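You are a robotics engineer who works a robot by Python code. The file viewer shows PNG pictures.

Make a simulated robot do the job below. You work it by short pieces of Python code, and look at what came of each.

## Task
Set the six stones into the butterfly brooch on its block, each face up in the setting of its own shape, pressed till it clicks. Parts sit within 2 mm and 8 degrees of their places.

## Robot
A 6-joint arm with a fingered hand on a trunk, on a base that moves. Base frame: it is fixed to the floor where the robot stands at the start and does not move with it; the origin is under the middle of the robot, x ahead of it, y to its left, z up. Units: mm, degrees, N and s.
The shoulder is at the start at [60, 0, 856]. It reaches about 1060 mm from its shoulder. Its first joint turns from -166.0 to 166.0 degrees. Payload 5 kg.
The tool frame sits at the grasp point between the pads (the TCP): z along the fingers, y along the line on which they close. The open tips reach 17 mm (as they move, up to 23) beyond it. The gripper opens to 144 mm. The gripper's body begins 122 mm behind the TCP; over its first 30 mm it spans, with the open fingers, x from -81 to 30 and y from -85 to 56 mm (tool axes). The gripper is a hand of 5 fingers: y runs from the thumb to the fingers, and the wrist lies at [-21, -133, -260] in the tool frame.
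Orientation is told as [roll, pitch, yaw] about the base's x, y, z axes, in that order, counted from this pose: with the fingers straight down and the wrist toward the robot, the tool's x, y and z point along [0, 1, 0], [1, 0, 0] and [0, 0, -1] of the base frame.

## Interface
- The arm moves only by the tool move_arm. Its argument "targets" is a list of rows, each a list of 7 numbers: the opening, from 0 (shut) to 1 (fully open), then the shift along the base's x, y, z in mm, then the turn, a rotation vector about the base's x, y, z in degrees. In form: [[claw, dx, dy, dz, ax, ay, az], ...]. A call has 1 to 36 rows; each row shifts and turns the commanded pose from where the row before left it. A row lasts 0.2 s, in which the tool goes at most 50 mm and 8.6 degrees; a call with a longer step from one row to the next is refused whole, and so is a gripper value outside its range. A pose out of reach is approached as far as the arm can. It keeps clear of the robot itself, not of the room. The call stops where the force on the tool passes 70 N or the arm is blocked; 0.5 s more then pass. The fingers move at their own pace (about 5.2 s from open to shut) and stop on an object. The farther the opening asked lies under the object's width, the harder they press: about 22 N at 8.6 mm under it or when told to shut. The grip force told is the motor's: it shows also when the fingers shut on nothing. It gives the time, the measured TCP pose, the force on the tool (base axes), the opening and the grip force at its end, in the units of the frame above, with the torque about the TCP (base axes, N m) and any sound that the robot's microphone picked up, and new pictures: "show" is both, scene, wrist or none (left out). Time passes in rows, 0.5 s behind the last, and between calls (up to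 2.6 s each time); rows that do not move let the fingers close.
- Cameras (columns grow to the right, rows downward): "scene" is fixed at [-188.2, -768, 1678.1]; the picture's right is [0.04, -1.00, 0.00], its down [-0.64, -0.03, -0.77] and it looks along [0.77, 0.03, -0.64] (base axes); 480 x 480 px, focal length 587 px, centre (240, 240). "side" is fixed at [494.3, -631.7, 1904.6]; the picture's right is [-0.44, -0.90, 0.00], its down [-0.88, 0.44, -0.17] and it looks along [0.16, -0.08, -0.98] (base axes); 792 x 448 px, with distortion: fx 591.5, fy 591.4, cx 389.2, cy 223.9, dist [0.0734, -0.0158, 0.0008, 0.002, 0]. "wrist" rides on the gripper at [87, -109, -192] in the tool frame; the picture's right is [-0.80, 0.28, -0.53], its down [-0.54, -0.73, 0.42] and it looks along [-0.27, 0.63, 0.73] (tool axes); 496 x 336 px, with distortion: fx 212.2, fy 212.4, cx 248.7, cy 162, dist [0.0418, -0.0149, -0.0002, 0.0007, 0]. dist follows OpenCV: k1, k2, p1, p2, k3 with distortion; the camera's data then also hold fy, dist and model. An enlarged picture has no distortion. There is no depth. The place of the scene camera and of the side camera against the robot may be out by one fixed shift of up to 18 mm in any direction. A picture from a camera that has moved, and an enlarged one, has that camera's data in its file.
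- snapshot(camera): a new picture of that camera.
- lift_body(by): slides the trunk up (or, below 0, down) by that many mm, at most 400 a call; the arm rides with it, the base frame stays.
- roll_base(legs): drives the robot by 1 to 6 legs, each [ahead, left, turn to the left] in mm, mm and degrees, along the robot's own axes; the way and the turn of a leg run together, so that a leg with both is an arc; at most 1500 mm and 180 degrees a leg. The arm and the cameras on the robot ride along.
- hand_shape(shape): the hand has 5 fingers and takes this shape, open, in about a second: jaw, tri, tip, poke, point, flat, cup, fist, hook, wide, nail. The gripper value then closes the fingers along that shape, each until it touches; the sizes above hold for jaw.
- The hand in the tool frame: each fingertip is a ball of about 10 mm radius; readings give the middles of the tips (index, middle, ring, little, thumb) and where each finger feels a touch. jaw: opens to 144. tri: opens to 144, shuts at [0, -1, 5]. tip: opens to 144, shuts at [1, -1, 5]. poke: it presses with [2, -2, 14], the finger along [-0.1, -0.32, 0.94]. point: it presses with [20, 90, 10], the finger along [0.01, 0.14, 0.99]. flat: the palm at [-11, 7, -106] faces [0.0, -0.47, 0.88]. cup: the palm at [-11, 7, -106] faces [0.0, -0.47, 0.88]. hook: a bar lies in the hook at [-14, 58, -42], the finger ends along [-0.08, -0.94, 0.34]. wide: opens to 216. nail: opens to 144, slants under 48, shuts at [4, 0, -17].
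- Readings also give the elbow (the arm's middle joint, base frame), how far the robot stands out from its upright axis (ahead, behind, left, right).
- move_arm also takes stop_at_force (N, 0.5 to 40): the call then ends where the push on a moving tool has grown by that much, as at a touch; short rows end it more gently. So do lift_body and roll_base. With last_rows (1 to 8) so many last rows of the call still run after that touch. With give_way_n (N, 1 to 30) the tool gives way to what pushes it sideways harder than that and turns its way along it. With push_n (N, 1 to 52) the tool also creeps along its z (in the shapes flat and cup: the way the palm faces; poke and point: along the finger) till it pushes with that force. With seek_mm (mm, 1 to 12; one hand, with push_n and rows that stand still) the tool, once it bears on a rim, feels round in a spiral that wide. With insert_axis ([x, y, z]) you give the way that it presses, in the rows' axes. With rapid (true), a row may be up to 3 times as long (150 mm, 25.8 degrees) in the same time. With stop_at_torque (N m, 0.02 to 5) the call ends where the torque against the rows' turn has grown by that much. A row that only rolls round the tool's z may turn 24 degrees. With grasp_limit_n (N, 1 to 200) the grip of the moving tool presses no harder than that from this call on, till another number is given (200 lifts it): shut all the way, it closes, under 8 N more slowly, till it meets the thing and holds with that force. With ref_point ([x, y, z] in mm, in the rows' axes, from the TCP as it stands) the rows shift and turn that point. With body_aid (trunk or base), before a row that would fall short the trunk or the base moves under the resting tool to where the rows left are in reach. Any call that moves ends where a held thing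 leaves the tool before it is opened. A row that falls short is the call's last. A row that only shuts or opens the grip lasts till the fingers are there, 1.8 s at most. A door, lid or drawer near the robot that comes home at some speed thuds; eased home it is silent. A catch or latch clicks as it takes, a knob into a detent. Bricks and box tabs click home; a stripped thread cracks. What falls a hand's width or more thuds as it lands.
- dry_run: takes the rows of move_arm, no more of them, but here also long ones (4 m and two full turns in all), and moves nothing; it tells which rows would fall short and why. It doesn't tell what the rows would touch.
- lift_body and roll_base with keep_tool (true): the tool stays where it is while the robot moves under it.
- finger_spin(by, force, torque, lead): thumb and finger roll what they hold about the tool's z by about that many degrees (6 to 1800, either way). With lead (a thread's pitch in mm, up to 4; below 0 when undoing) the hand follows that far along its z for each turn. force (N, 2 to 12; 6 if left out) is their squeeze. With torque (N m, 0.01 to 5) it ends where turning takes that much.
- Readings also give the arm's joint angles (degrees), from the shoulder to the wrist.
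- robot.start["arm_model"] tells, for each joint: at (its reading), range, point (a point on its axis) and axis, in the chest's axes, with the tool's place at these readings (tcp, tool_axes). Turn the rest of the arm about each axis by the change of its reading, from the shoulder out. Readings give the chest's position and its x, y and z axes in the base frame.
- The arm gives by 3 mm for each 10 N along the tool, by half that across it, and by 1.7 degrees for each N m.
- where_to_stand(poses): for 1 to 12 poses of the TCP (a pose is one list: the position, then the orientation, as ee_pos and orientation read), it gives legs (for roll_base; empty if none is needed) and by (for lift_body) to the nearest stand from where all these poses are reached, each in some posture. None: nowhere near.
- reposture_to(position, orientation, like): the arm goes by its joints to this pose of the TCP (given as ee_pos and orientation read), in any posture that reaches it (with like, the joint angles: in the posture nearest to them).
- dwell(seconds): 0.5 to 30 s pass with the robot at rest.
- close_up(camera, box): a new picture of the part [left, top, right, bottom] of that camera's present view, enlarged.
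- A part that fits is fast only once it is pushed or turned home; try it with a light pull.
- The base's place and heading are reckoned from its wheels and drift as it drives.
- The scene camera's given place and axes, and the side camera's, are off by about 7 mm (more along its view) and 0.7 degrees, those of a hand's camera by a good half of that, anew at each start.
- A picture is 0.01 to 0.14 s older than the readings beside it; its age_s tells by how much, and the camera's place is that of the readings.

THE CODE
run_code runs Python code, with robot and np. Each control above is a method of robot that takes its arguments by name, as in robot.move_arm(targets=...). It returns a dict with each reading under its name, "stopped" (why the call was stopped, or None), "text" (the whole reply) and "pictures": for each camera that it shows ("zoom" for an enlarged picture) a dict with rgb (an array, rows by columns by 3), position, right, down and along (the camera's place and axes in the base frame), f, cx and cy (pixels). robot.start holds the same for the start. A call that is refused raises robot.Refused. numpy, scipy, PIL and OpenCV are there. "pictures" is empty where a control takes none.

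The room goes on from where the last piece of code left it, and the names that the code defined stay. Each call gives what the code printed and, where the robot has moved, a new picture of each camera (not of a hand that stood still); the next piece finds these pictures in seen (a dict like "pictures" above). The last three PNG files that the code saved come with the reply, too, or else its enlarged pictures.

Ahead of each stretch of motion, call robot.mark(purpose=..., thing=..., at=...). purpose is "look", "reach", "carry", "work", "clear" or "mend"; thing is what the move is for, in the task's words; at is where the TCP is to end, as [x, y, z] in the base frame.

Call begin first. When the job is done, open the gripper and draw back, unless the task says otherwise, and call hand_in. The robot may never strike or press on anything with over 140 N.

Request:
begin()

```text
The code runs in /workdir/runs/start0.
clock: 0.0
ee_pos: [47.5, -453.7, 1037.3]
orientation: [0.0, 0.1, 0.1]
wrist_force: [-0.6, -0.4, -0.8]
moment: [-0.02, 0.02, 0.01]
gripper_width: 143.8
gripper_force: 0.1
shape: jaw
fingertips: [[8.8, 80.8, 4.3], [-16.4, 82.5, 5.6], [-39.1, 83.8, -0.3], [-60.6, 79.2, -26.0], [1.0, -83.6, 2.9]]
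joint angles: [107.0, 9.3, 0.0, 72.3, -14.3, 136.2, -149.8]
elbow: [29.5, -92.2, 1198.1]
trunk travel left (down, up): [-265.0, 325.0]
robot x, y, heading: [-1.6, 2.5, 0.1]
stands out: [319.0, 319.0, 319.0, 542.0]
chest position: [-0.4, -1.3, 855.6]
chest axes: [[1.0, 0.0, 0.0006], [0.0, 1.0, 0.0008], [-0.0006, -0.0008, 1.0]]
at 0 s; pictures: scene, wrist, side
```

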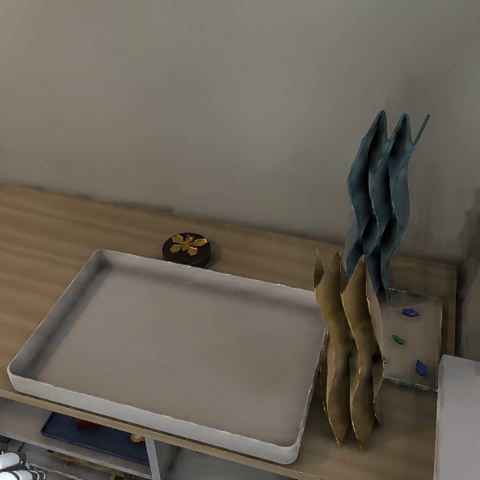

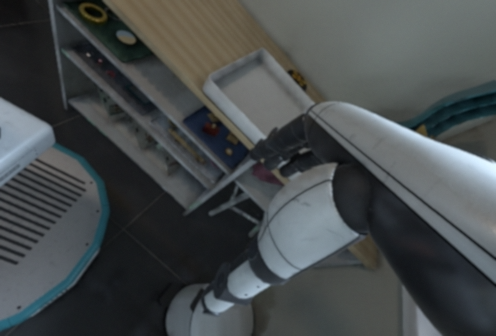

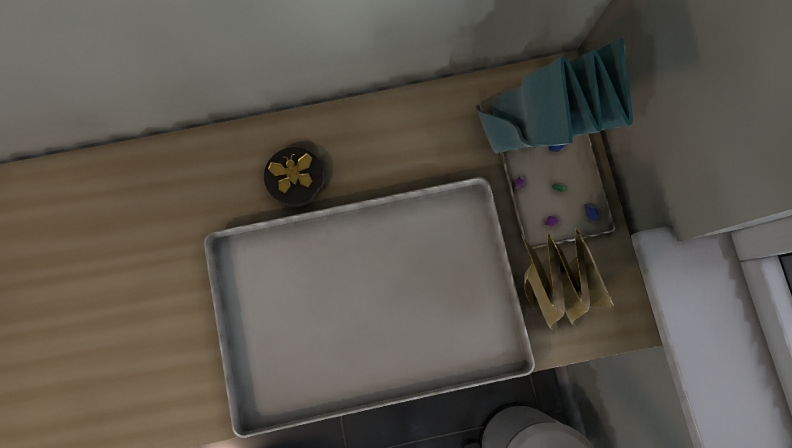

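```python
import PIL.Image as I, cv2, json
s=robot.start
print({k:v for k,v in s.items() if k not in('pictures','text')})
for k,p in s['pictures'].items():
    print(k,{a:b for a,b in p.items() if a!='rgb'})
def save(p,n): I.fromarray(np.asarray(p['rgb']).astype('uint8')).save(n)
a=robot.close_up(camera='side',box=[255,135,335,215]); za=a['pictures']['zoom']; save(za,'a.png');print({a:b for a,b in za.items() if a!='rgb'},za['rgb'].shape)
b=robot.close_up(camera='side',box=[490,120,630,260]); zb=b['pictures']['zoom']; save(zb,'b.png')
c=robot.close_up(camera='scene',box=[350,280,470,400]); zc=c['pictures']['zoom']; save(zc,'c.png')
```

```text
{'stopped': None, 'clock': 0.0, 'ee_pos': [47.5, -453.7, 1037.3], 'orientation': [0.0, 0.1, 0.1], 'wrist_force': [-0.6, -0.4, -0.8], 'moment': [-0.02, 0.02, 0.01], 'gripper_width': 143.8, 'gripper_force': 0.1, 'shape': 'jaw', 'fingertips': [[8.8, 80.8, 4.3], [-16.4, 82.5, 5.6], [-39.1, 83.8, -0.3], [-60.6, 79.2, -26.0], [1.0, -83.6, 2.9]], 'joint angles': [107.0, 9.3, 0.0, 72.3, -14.3, 136.2, -149.8], 'elbow': [29.5, -92.2, 1198.1], 'trunk travel left (down, up)': [-265.0, 325.0], 'robot x, y, heading': [-1.6, 2.5, 0.1], 'stands out': [319.0, 319.0, 319.0, 542.0], 'chest position': [-0.4, -1.3, 855.6], 'chest axes': [[1.0, 0.0, 0.0006], [0.0, 1.0, 0.0008], [-0.0006, -0.0008, 1.0]], 'arm_model': {'at': [107.0, 9.28, 0.0, 72.26, -14.26, 136.24, -149.8], 'range': [[-164.0, 164.0], [-84.0, 118.0], [0.0, 0.0], [2.0, 147.0], [-164.0, 164.0], [-164.0, 164.0], [-172.0, 172.0]], 'point': [[60.4, 0.6, -171.4], [60.6, 0.7, 0.2], [55.6, -15.5, 105.0], [32.8, -90.5, 343.1], [-3.4, -209.1, 401.2], [-84.1, -472.9, 442.6], [-42.0, -473.0, 386.6]], 'axis': [[-0.0006, -0.0008, -1.0], [0.9563, -0.2924, -0.0004], [0.0, 0.0, 0.0], [0.9563, -0.2924, -0.0004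], [-0.2891, -0.9458, 0.1481], [0.6487, -0.7486, -0.1372], [0.6012, -0.0008, -0.7991]], 'slides': [False, False, False, False, False, False, False], 'tcp': [49.0, -451.9, 182.2], 'tool_axes': [[0.0001, 1.0, -0.0009], [1.0, -0.0001, -0.0008], [-0.0008, -0.0009, -1.0]]}}
scene {'position': array([-188.2, -768. , 1678.1]), 'right': array([ 0.0425, -0.9991,  0.    ]), 'down': array([-0.6405, -0.0273, -0.7675]), 'along': array([ 0.7668,  0.0326, -0.6411]), 'f': 587.2, 'cx': 240.0, 'cy': 240.0, 'age_s': 0.114}
wrist {'position': array([ -60.5, -366.4, 1229.6]), 'right': array([ 0.2843, -0.797 ,  0.5328]), 'down': array([-0.7255, -0.5422, -0.4239]), 'along': array([ 0.6268, -0.2661, -0.7324]), 'f': 212.2, 'cx': 248.7, 'cy': 162.0, 'fy': 212.4, 'dist': array([ 0.0418, -0.0149, -0.0002,  0.0007,  0.    ]), 'model': 'radial', 'age_s': 0.128}
side {'position': array([ 494.3, -631.7, 1904.6]), 'right': array([-0.4444, -0.8958,  0.    ]), 'down': array([-0.8823,  0.4376, -0.1734]), 'along': array([ 0.1554, -0.0771, -0.9848]), 'f': 591.5, 'cx': 389.2, 'cy': 223.9, 'fy': 591.4, 'dist': array([ 0.0734, -0.0158,  0.0008,  0.002 ,  0.    ]), 'model': 'radial', 'age_s': 0.121}
{'position': array([ 494.3, -631.7, 1904.6]), 'right': array([-0.4444, -0.8958,  0.    ]), 'down': array([-0.8823,  0.4376, -0.1734]), 'along': array([ 0.1554, -0.0771, -0.9848]), 'f': 3310.5, 'cx': 922.0, 'cy': 496.7, 'age_s': 0.121} (447, 792, 3)
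at 0 s; pictures: a.png, b.png, c.png
```

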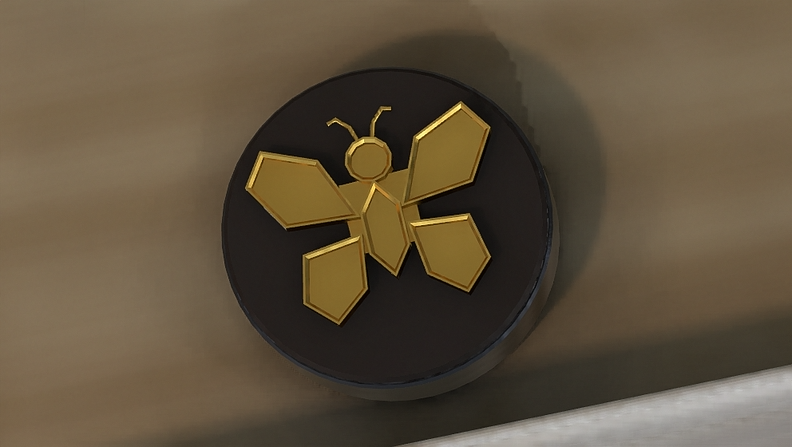

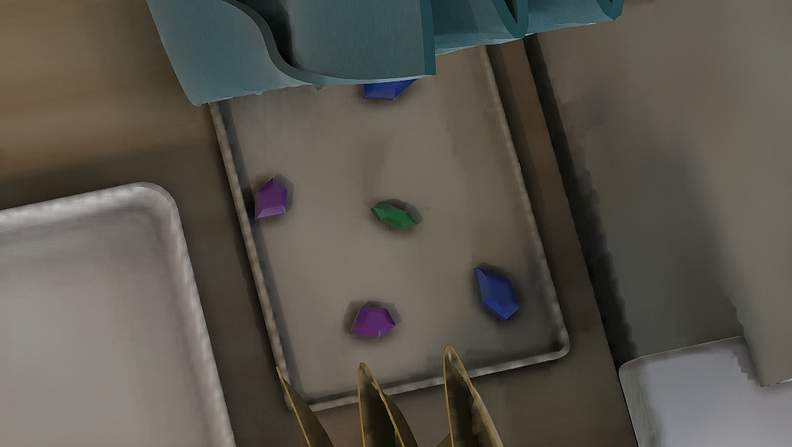

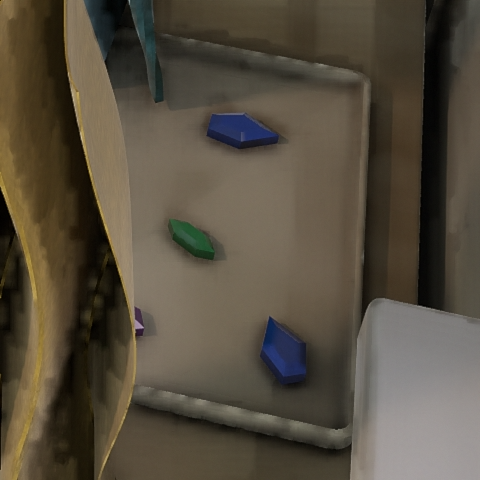

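```python
def zoom(cam,box,n=None):
    z=robot.close_up(camera=cam,box=box)['pictures']['zoom']
    if n: save(z,n)
    return z
z1=zoom('scene',[280,100,480,300],'a.png')
z2=zoom('scene',[270,240,480,470],'b.png')
z3=zoom('side',[440,20,720,360],'c.png')
```

```text
at 0 s; pictures: a.png, b.png, c.png
```

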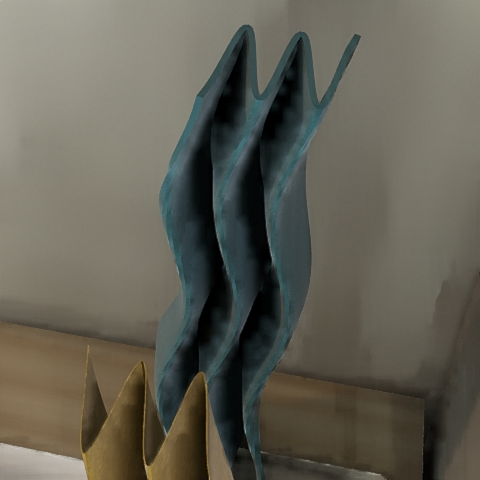

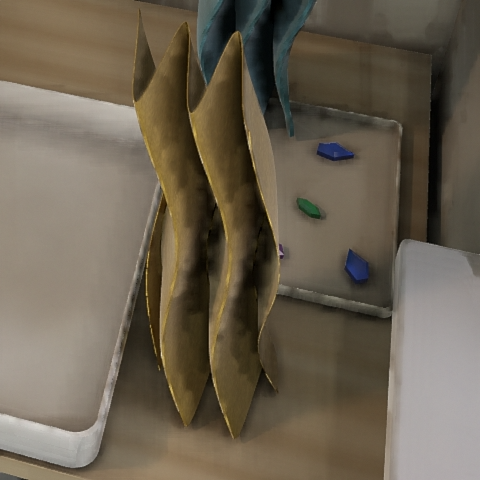

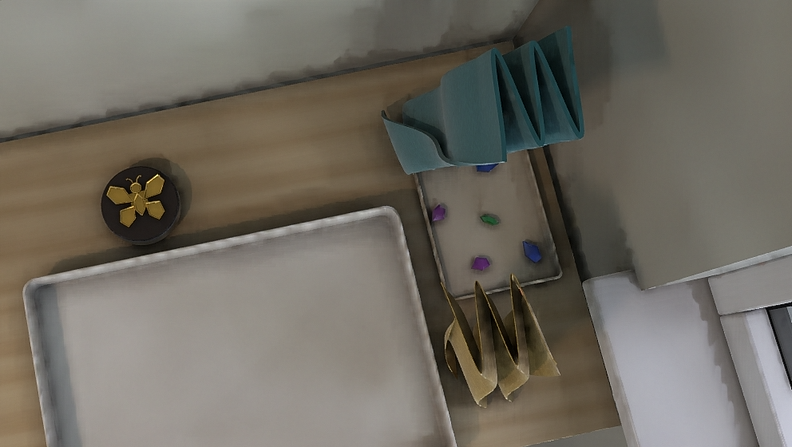

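```python
np.set_printoptions(precision=1,suppress=True,linewidth=160)
def ray(p,uv):
    u,v=uv
    if 'dist' in p and p['dist'] is not None:
        K=np.array([[p['f'],0,p['cx']],[0,p.get('fy',p['f']),p['cy']],[0,0,1]])
        x,y=cv2.undistortPoints(np.array([[[u,v]]],float),K,np.array(p['dist'],float))[0,0]
    else:
        x=(u-p['cx'])/p['f'];y=(v-p['cy'])/p.get('fy',p['f'])
    d=np.array(p['along'])+x*np.array(p['right'])+y*np.array(p['down'])
    return np.array(p['position'],float),d/np.linalg.norm(d)
def onz(p,uv,z):
    o,d=ray(p,uv);return o+d*(z-o[2])/d[2]
def tri(*obs):
    A=np.zeros((3,3));b=np.zeros(3);R=[]
    for p,uv in obs:
        o,d=ray(p,uv);M=np.eye(3)-np.outer(d,d);A+=M;b+=M@o;R.append((o,M))
    X=np.linalg.solve(A,b)
    return X,[round(float(np.linalg.norm(M@(X-o))),1) for o,M in R]
def proj(p,X):
    X=np.atleast_2d(np.array(X,float))-p['position']
    c=np.stack([X@p['right'],X@p['down'],X@p['along']],1)
    x=c[:,0]/c[:,2];y=c[:,1]/c[:,2]
    if 'dist' in p and p['dist'] is not None:
        k1,k2,p1,p2,k3=p['dist'];r2=x*x+y*y;f=1+k1*r2+k2*r2**2+k3*r2**3
        x,y=x*f+2*p1*x*y+p2*(r2+2*x*x),y*f+p1*(r2+2*y*y)+2*p2*x*y
    return np.stack([p['cx']+p['f']*x,p['cy']+p.get('fy',p['f'])*y],1)
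SC=s['pictures']['scene'];SD=s['pictures']['side']
print('green',tri((zb,(394,214)),(zc,(192,238))))
print('blue',tri((zb,(496,292)),(zc,(285,350))))
print('brooch',tri((SD,(292,173)),(SC,(187,244))))
print('bigtray corners',tri((SD,(207,238)),(SC,(98,251))),tri((SD,(236,435)),(SC,(9,372))),tri((SD,(533,371)),(SC,(296,449))))
print('small tray',tri((zb,(567,350)),(zc,(345,437))))
print('teal tops',tri((z3,(570,28)),(z1,(358,36))),tri((z3,(533,41)),(z1,(301,33))),tri((z3,(495,49)),(z1,(247,26))))
print('teal top front',tri((z3,(582,138)),(z1,(320,109))),tri((z3,(541,145)),(z1,(261,100))),tri((z3,(504,161)),(z1,(200,96))))
print('yellow tops',tri((z3,(513,275)),(z2,(238,32))),tri((z3,(477,282)),(z2,(186,22))),tri((z3,(441,282)),(z2,(139,9))))
print('table corner',tri((z3,(515,41)),(SC,(457,265))))
print('white',tri((z3,(585,283)),(z2,(403,241))))
```

```text
green (array([  591. , -1047.3,   780.5]), [1.0, 1.0])
blue (array([  521.2, -1078.4,   783.2]), [1.6, 1.6])
brooch (array([ 841.2, -598.2,  800.5]), [3.4, 3.4])
bigtray corners (array([ 793.4, -404.7,  813.7]), [2.3, 2.3]) (array([ 452.5, -318.6,  817.6]), [5.4, 5.4]) (array([ 317.5, -830.8,  824.7]), [4.8, 4.8])
small tray (array([  471.5, -1096.6,   785.7]), [0.4, 0.4])
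teal tops (array([  678.4, -1036.6,  1227. ]), [0.8, 0.8]) (array([ 682.6, -999.7, 1226.2]), [0.9, 0.9]) (array([ 691.4, -964.6, 1225.9]), [0.7, 0.7])
teal top front (array([ 581.1, -993. , 1227.1]), [0.2, 0.2]) (array([ 592.1, -957.9, 1225.8]), [0.5, 0.5]) (array([ 593.7, -920.1, 1226.8]), [0.5, 0.5])
yellow tops (array([ 500.5, -929.9, 1077.9]), [0.8, 0.8]) (array([ 511.1, -892.2, 1077.1]), [1.1, 1.1]) (array([ 528.3, -858.5, 1074.1]), [1.0, 1.0])
table corner (array([  819.1, -1218.7,   779.6]), [0.2, 0.2])
white (array([  451.4, -1074.7,   903.5]), [4.3, 4.3])
at 0 s; pictures: none, as the robot has not moved
```

```python
def topdown(p,z,x0,x1,y0,y1,sc=1.0,grid=50):
    # rows: x decreasing ; cols: y decreasing
    xs=np.arange(x1,x0,-1/sc);ys=np.arange(y1,y0,-1/sc)
    X,Y=np.meshgrid(xs,ys,indexing='ij')
    P=np.stack([X.ravel(),Y.ravel(),np.full(X.size,z)],1)
    uv=proj(p,P).astype('float32')
    im=cv2.remap(np.asarray(p['rgb']).astype('uint8'),uv[:,0].reshape(X.shape),uv[:,1].reshape(X.shape),cv2.INTER_CUBIC)
    im=np.ascontiguousarray(im)
    if grid:
        ov=im.copy()
        for x in np.arange(np.ceil(x0/grid)*grid,x1,grid):
            r=int(round((x1-x)*sc));cv2.line(ov,(0,r),(im.shape[1],r),(255,255,255),1);cv2.putText(im,str(int(x)),(2,r-2),0,0.4,(255,255,0),1);cv2.putText(ov,str(int(x)),(2,r-2),0,0.4,(255,255,0),1)
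        for y in np.arange(np.ceil(y0/grid)*grid,y1,grid):
            c=int(round((y1-y)*sc));cv2.line(ov,(c,0),(c,im.shape[0]),(255,255,255),1);cv2.putText(im,str(int(y)),(c+2,12),0,0.4,(255,255,0),1);cv2.putText(ov,str(int(y)),(c+2,12),0,0.4,(255,255,0),1)
        im=cv2.addWeighted(im,0.8,ov,0.2,0)
    return im
def gam(im,g=0.7): return (255*(np.asarray(im)/255.)**g).astype('uint8')
I.fromarray(gam(topdown(z3,778,250,950,-1300,-500,1.2))).save('a.png')
I.fromarray(gam(topdown(z2,778,250,950,-1300,-500,1.2))).save('b.png')
z4=zoom('scene',[335,240,415,320]); I.fromarray(gam(z4['rgb'],0.6)).resize((960,960),I.BICUBIC).save('c.png')
```

```text
at 0 s; pictures: a.png, b.png, c.png
```

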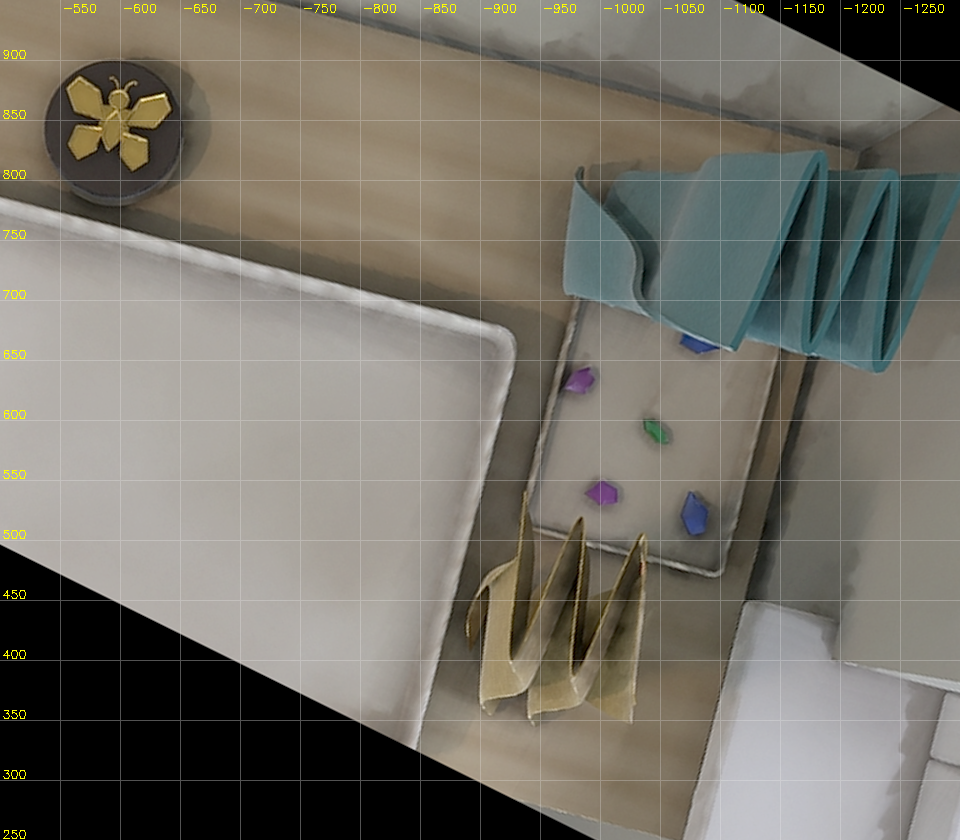

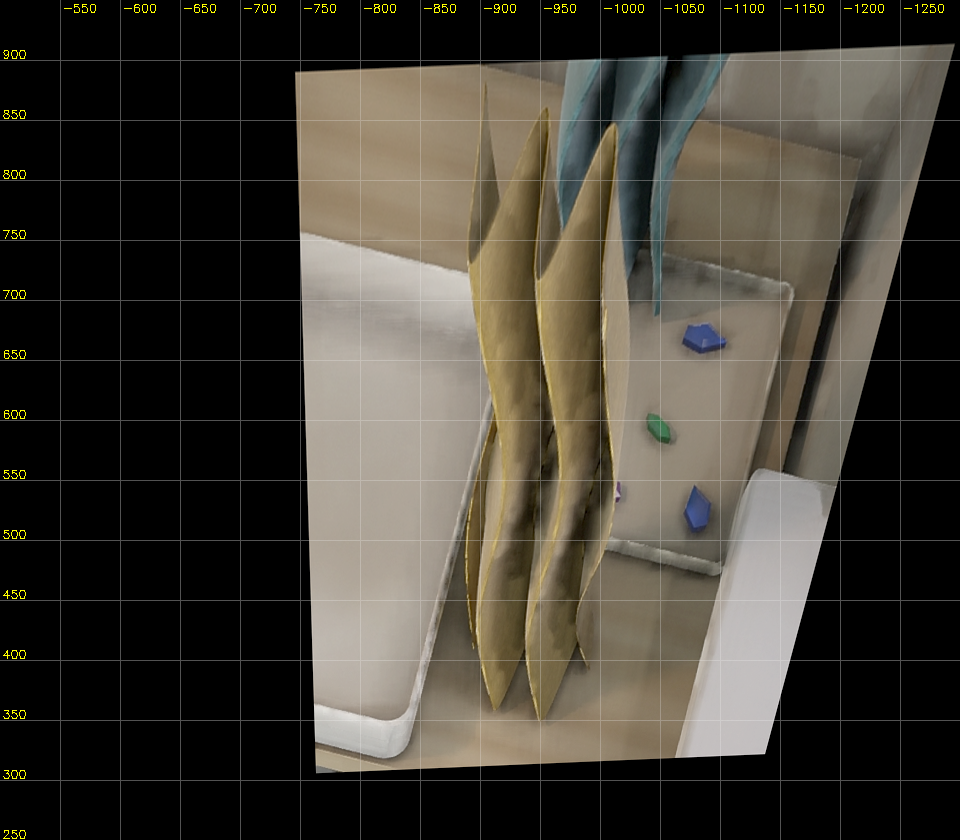

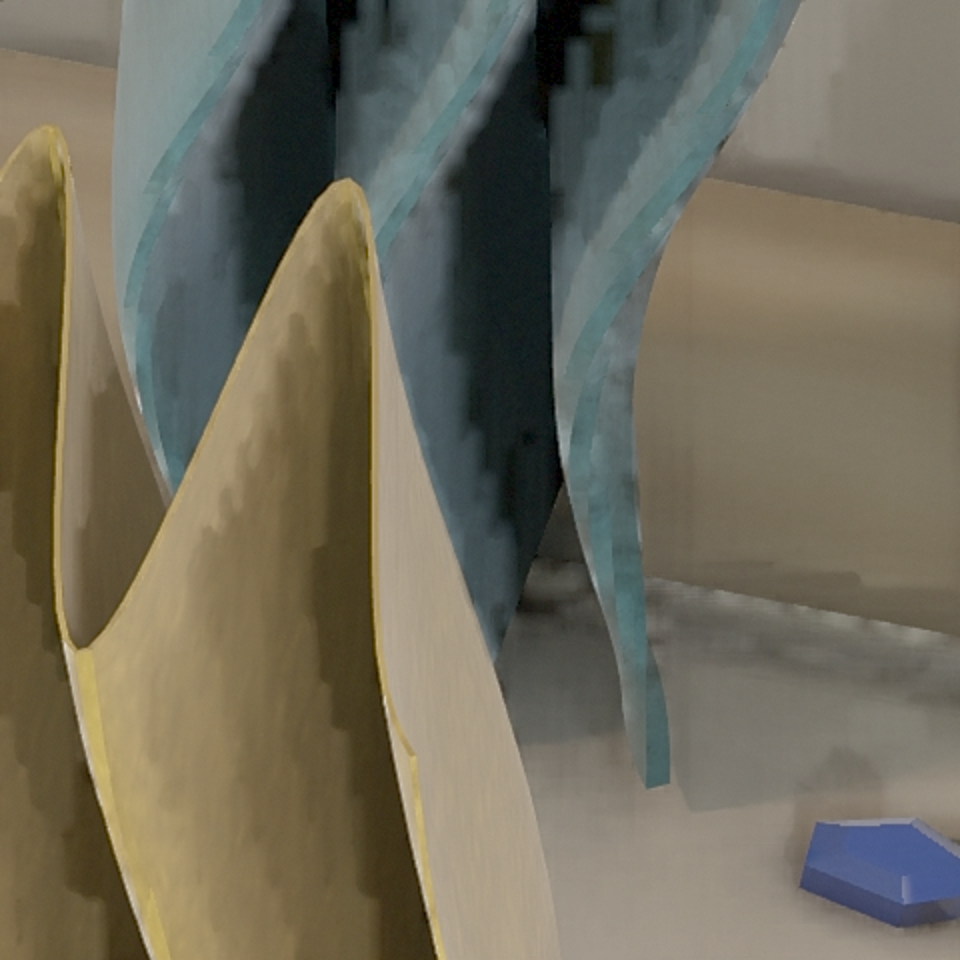

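```python
z5=zoom('side',[540,220,610,280]); I.fromarray(gam(z5['rgb'],0.6)).resize((1584,894),I.BICUBIC).save('a.png')
z6=zoom('side',[490,130,590,200]); I.fromarray(gam(z6['rgb'],0.6)).resize((1584,894),I.BICUBIC).save('b.png')
z7=zoom('scene',[310,320,400,410]); I.fromarray(gam(z7['rgb'],0.6)).resize((960,960),I.BICUBIC).save('c.png')
```

```text
at 0 s; pictures: a.png, b.png, c.png
```

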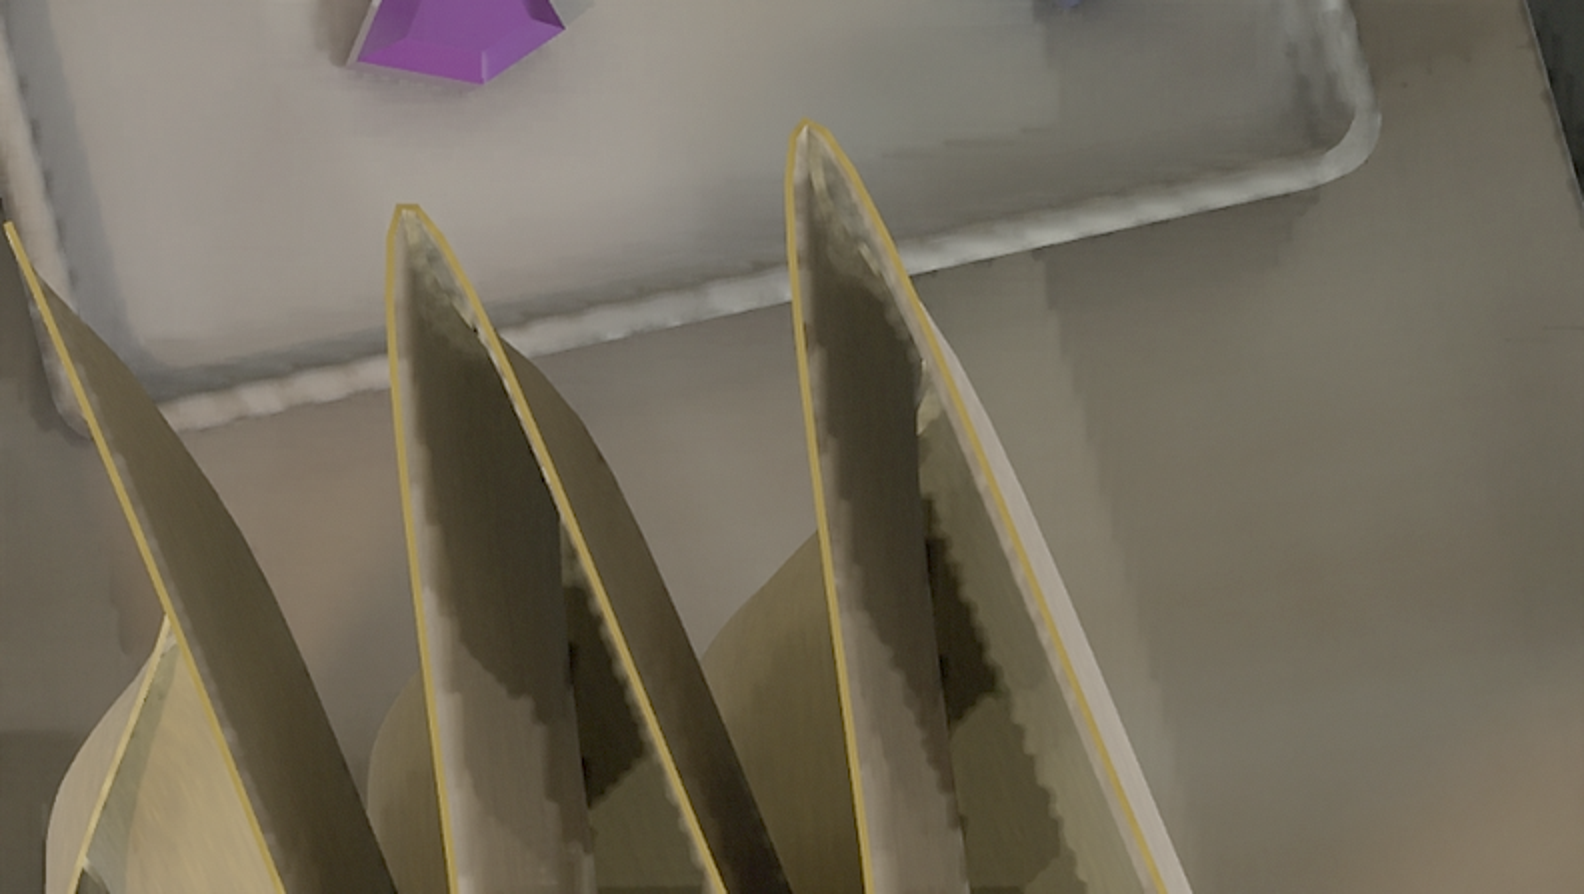

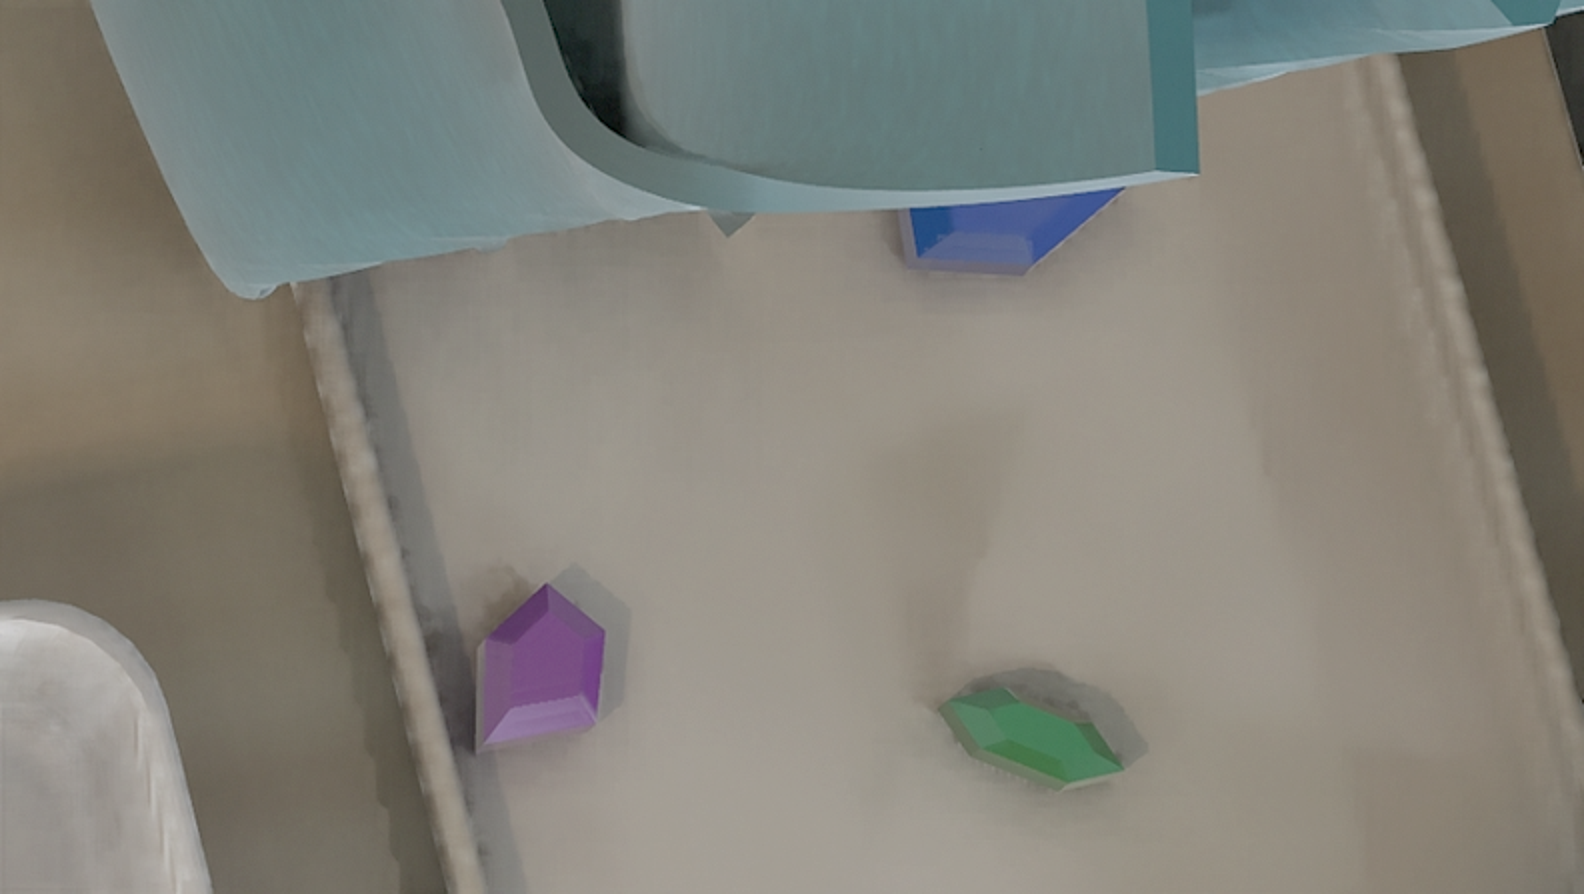

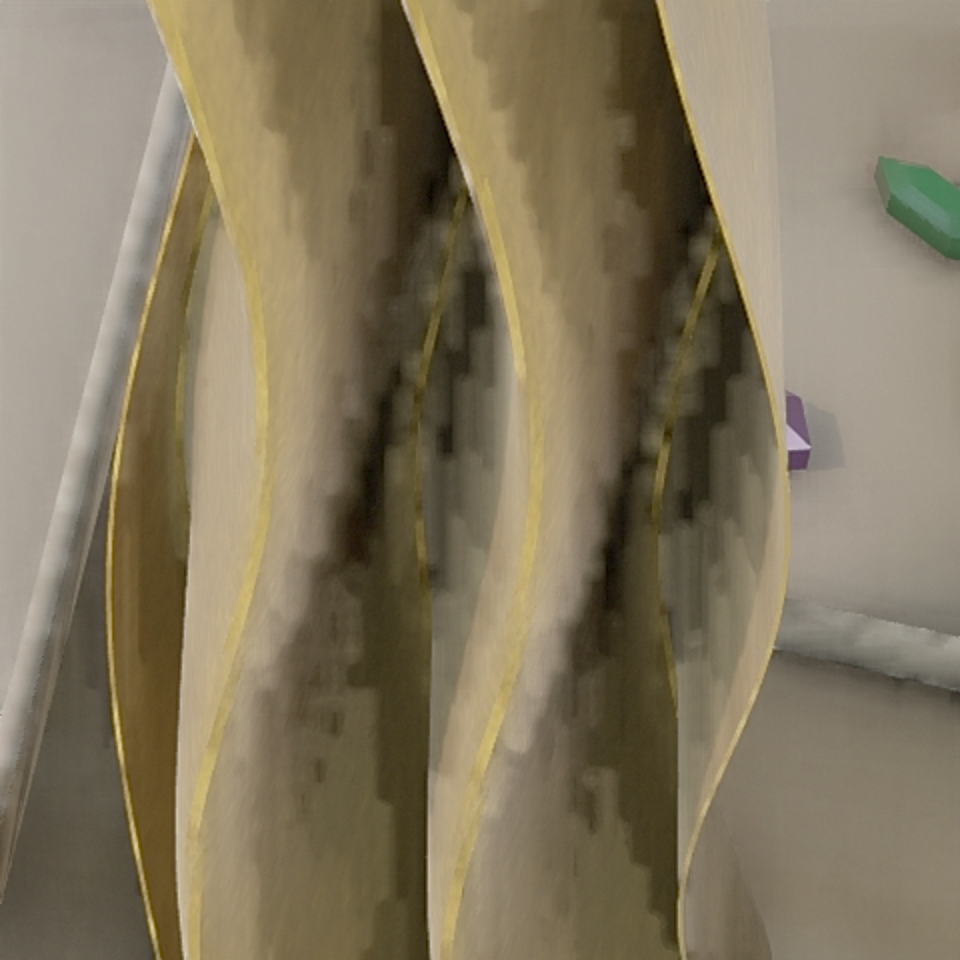

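```python
print(tri((z6,(364,118)),(z4,(329,393))))
print(onz(z6,(364,118),778),onz(z4,(329,393),778))
print('left foot',onz(z6,(125,148),778),onz(z6,(125,148),850),onz(z6,(125,148),900))
WR=s['pictures']['wrist']
I.fromarray(gam(WR['rgb'],0.7)).resize((1488,1008),I.BICUBIC).save('a.png')
z8=zoom('wrist',[380,70,496,170]); I.fromarray(gam(z8['rgb'],0.6)).resize((1488,1008),I.BICUBIC).save('b.png')
I.fromarray(gam(topdown(SD,778,0,1300,-1500,200,0.8,100))).save('c.png')
```

```text
(array([  679.4, -1043. ,   784.5]), [2.1, 2.1])
[  680.2 -1043.1   778. ] [  686.5 -1047.2   778. ]
left foot [ 704.5 -972.4  778. ] [ 691.1 -950.7  850. ] [ 681.7 -935.5  900. ]
at 0 s; pictures: a.png, b.png, c.png
```

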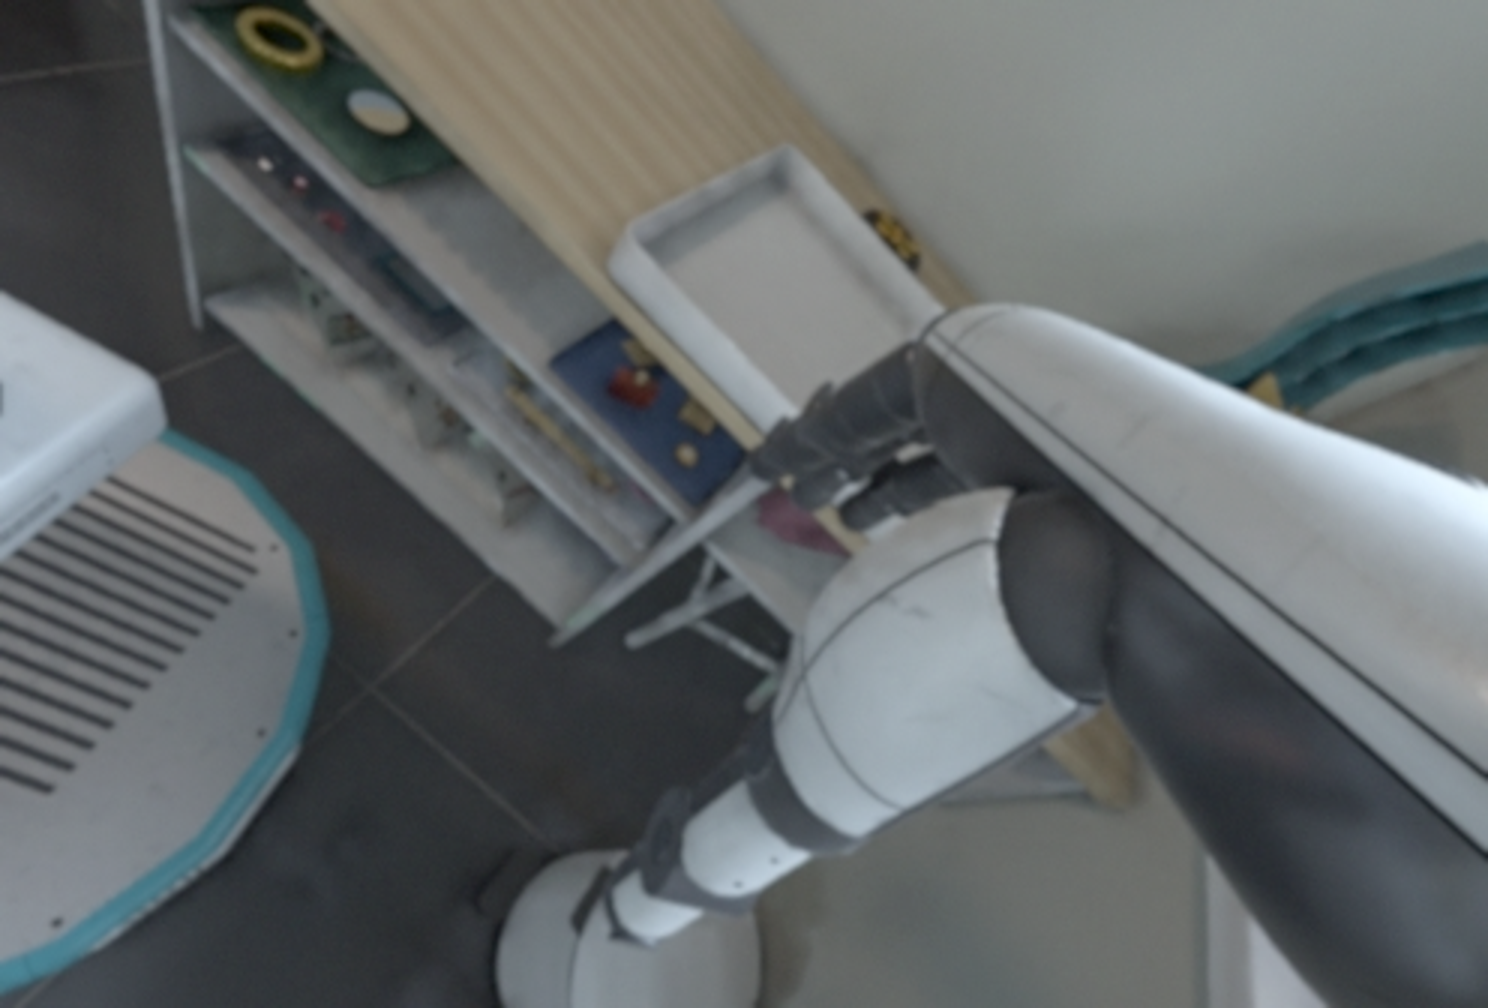

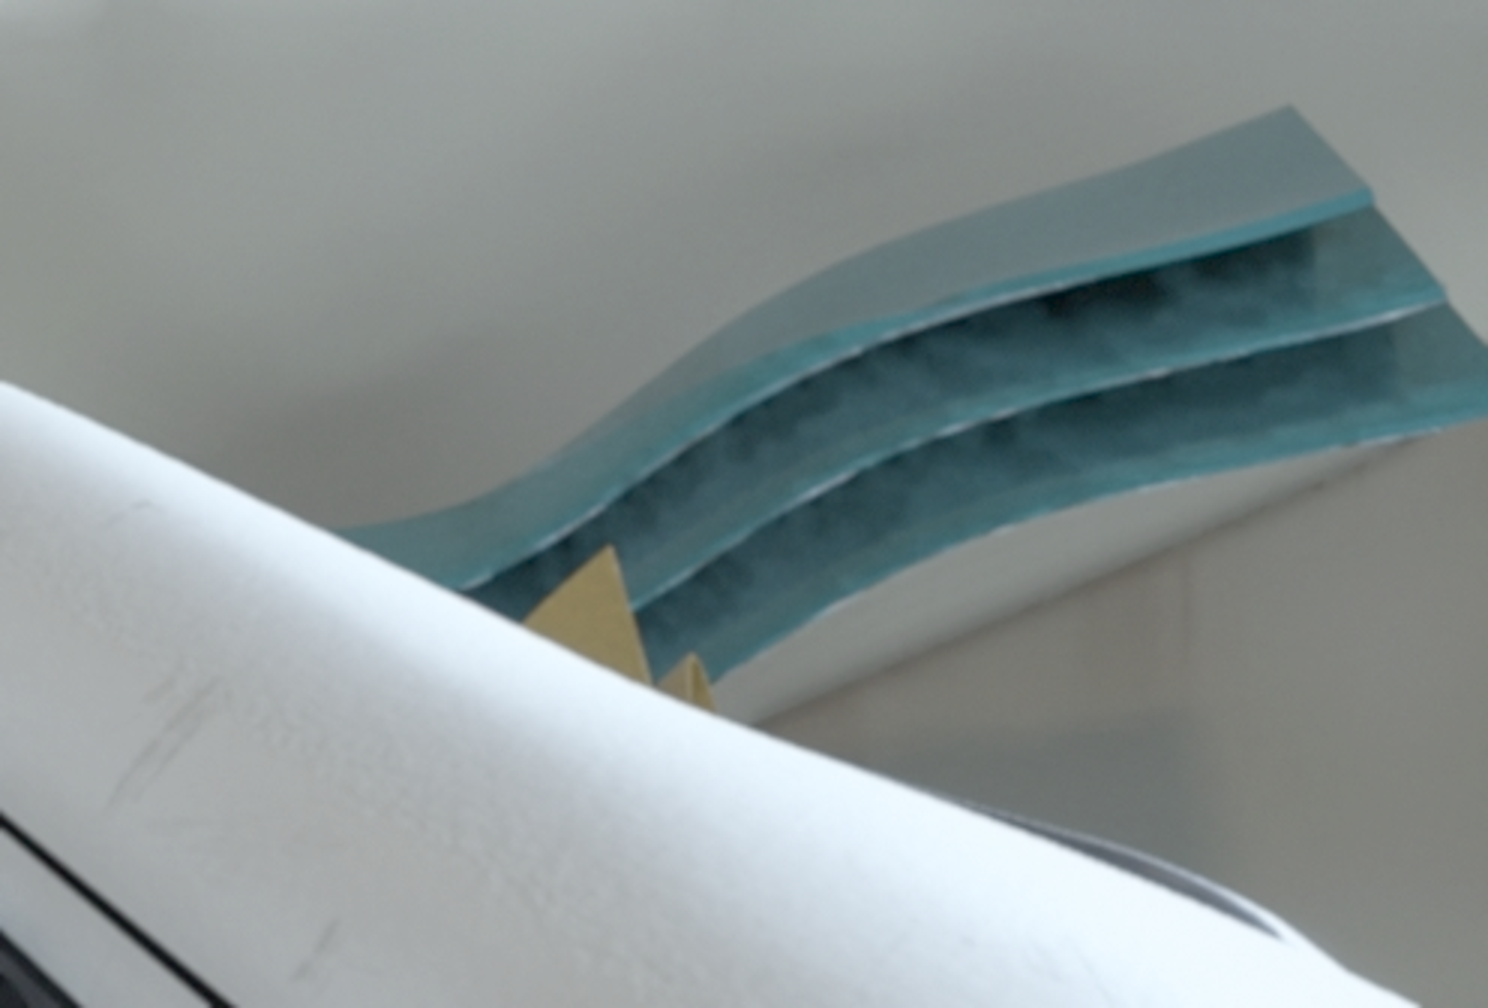

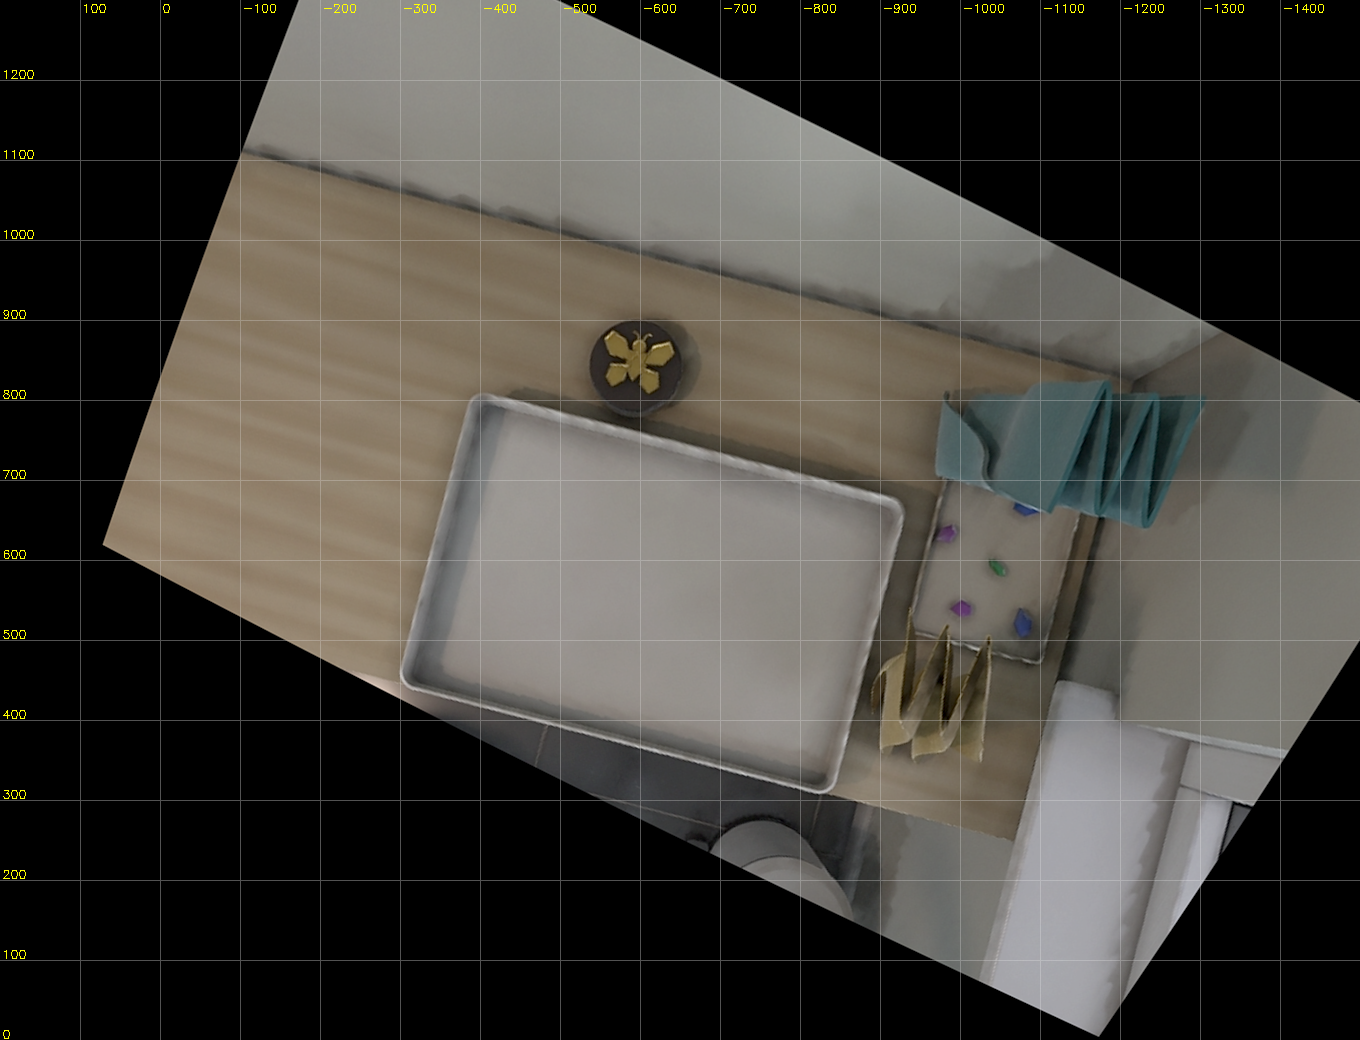

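```python
for n,box in zip('abc',[[320,60,520,220],[200,190,540,440],[480,220,690,380]]):
    z=zoom('side',box); I.fromarray(gam(z['rgb'],0.6)).resize((1584,894),I.BICUBIC).save(n+'.png')
```

```text
at 0 s; pictures: a.png, b.png, c.png
```

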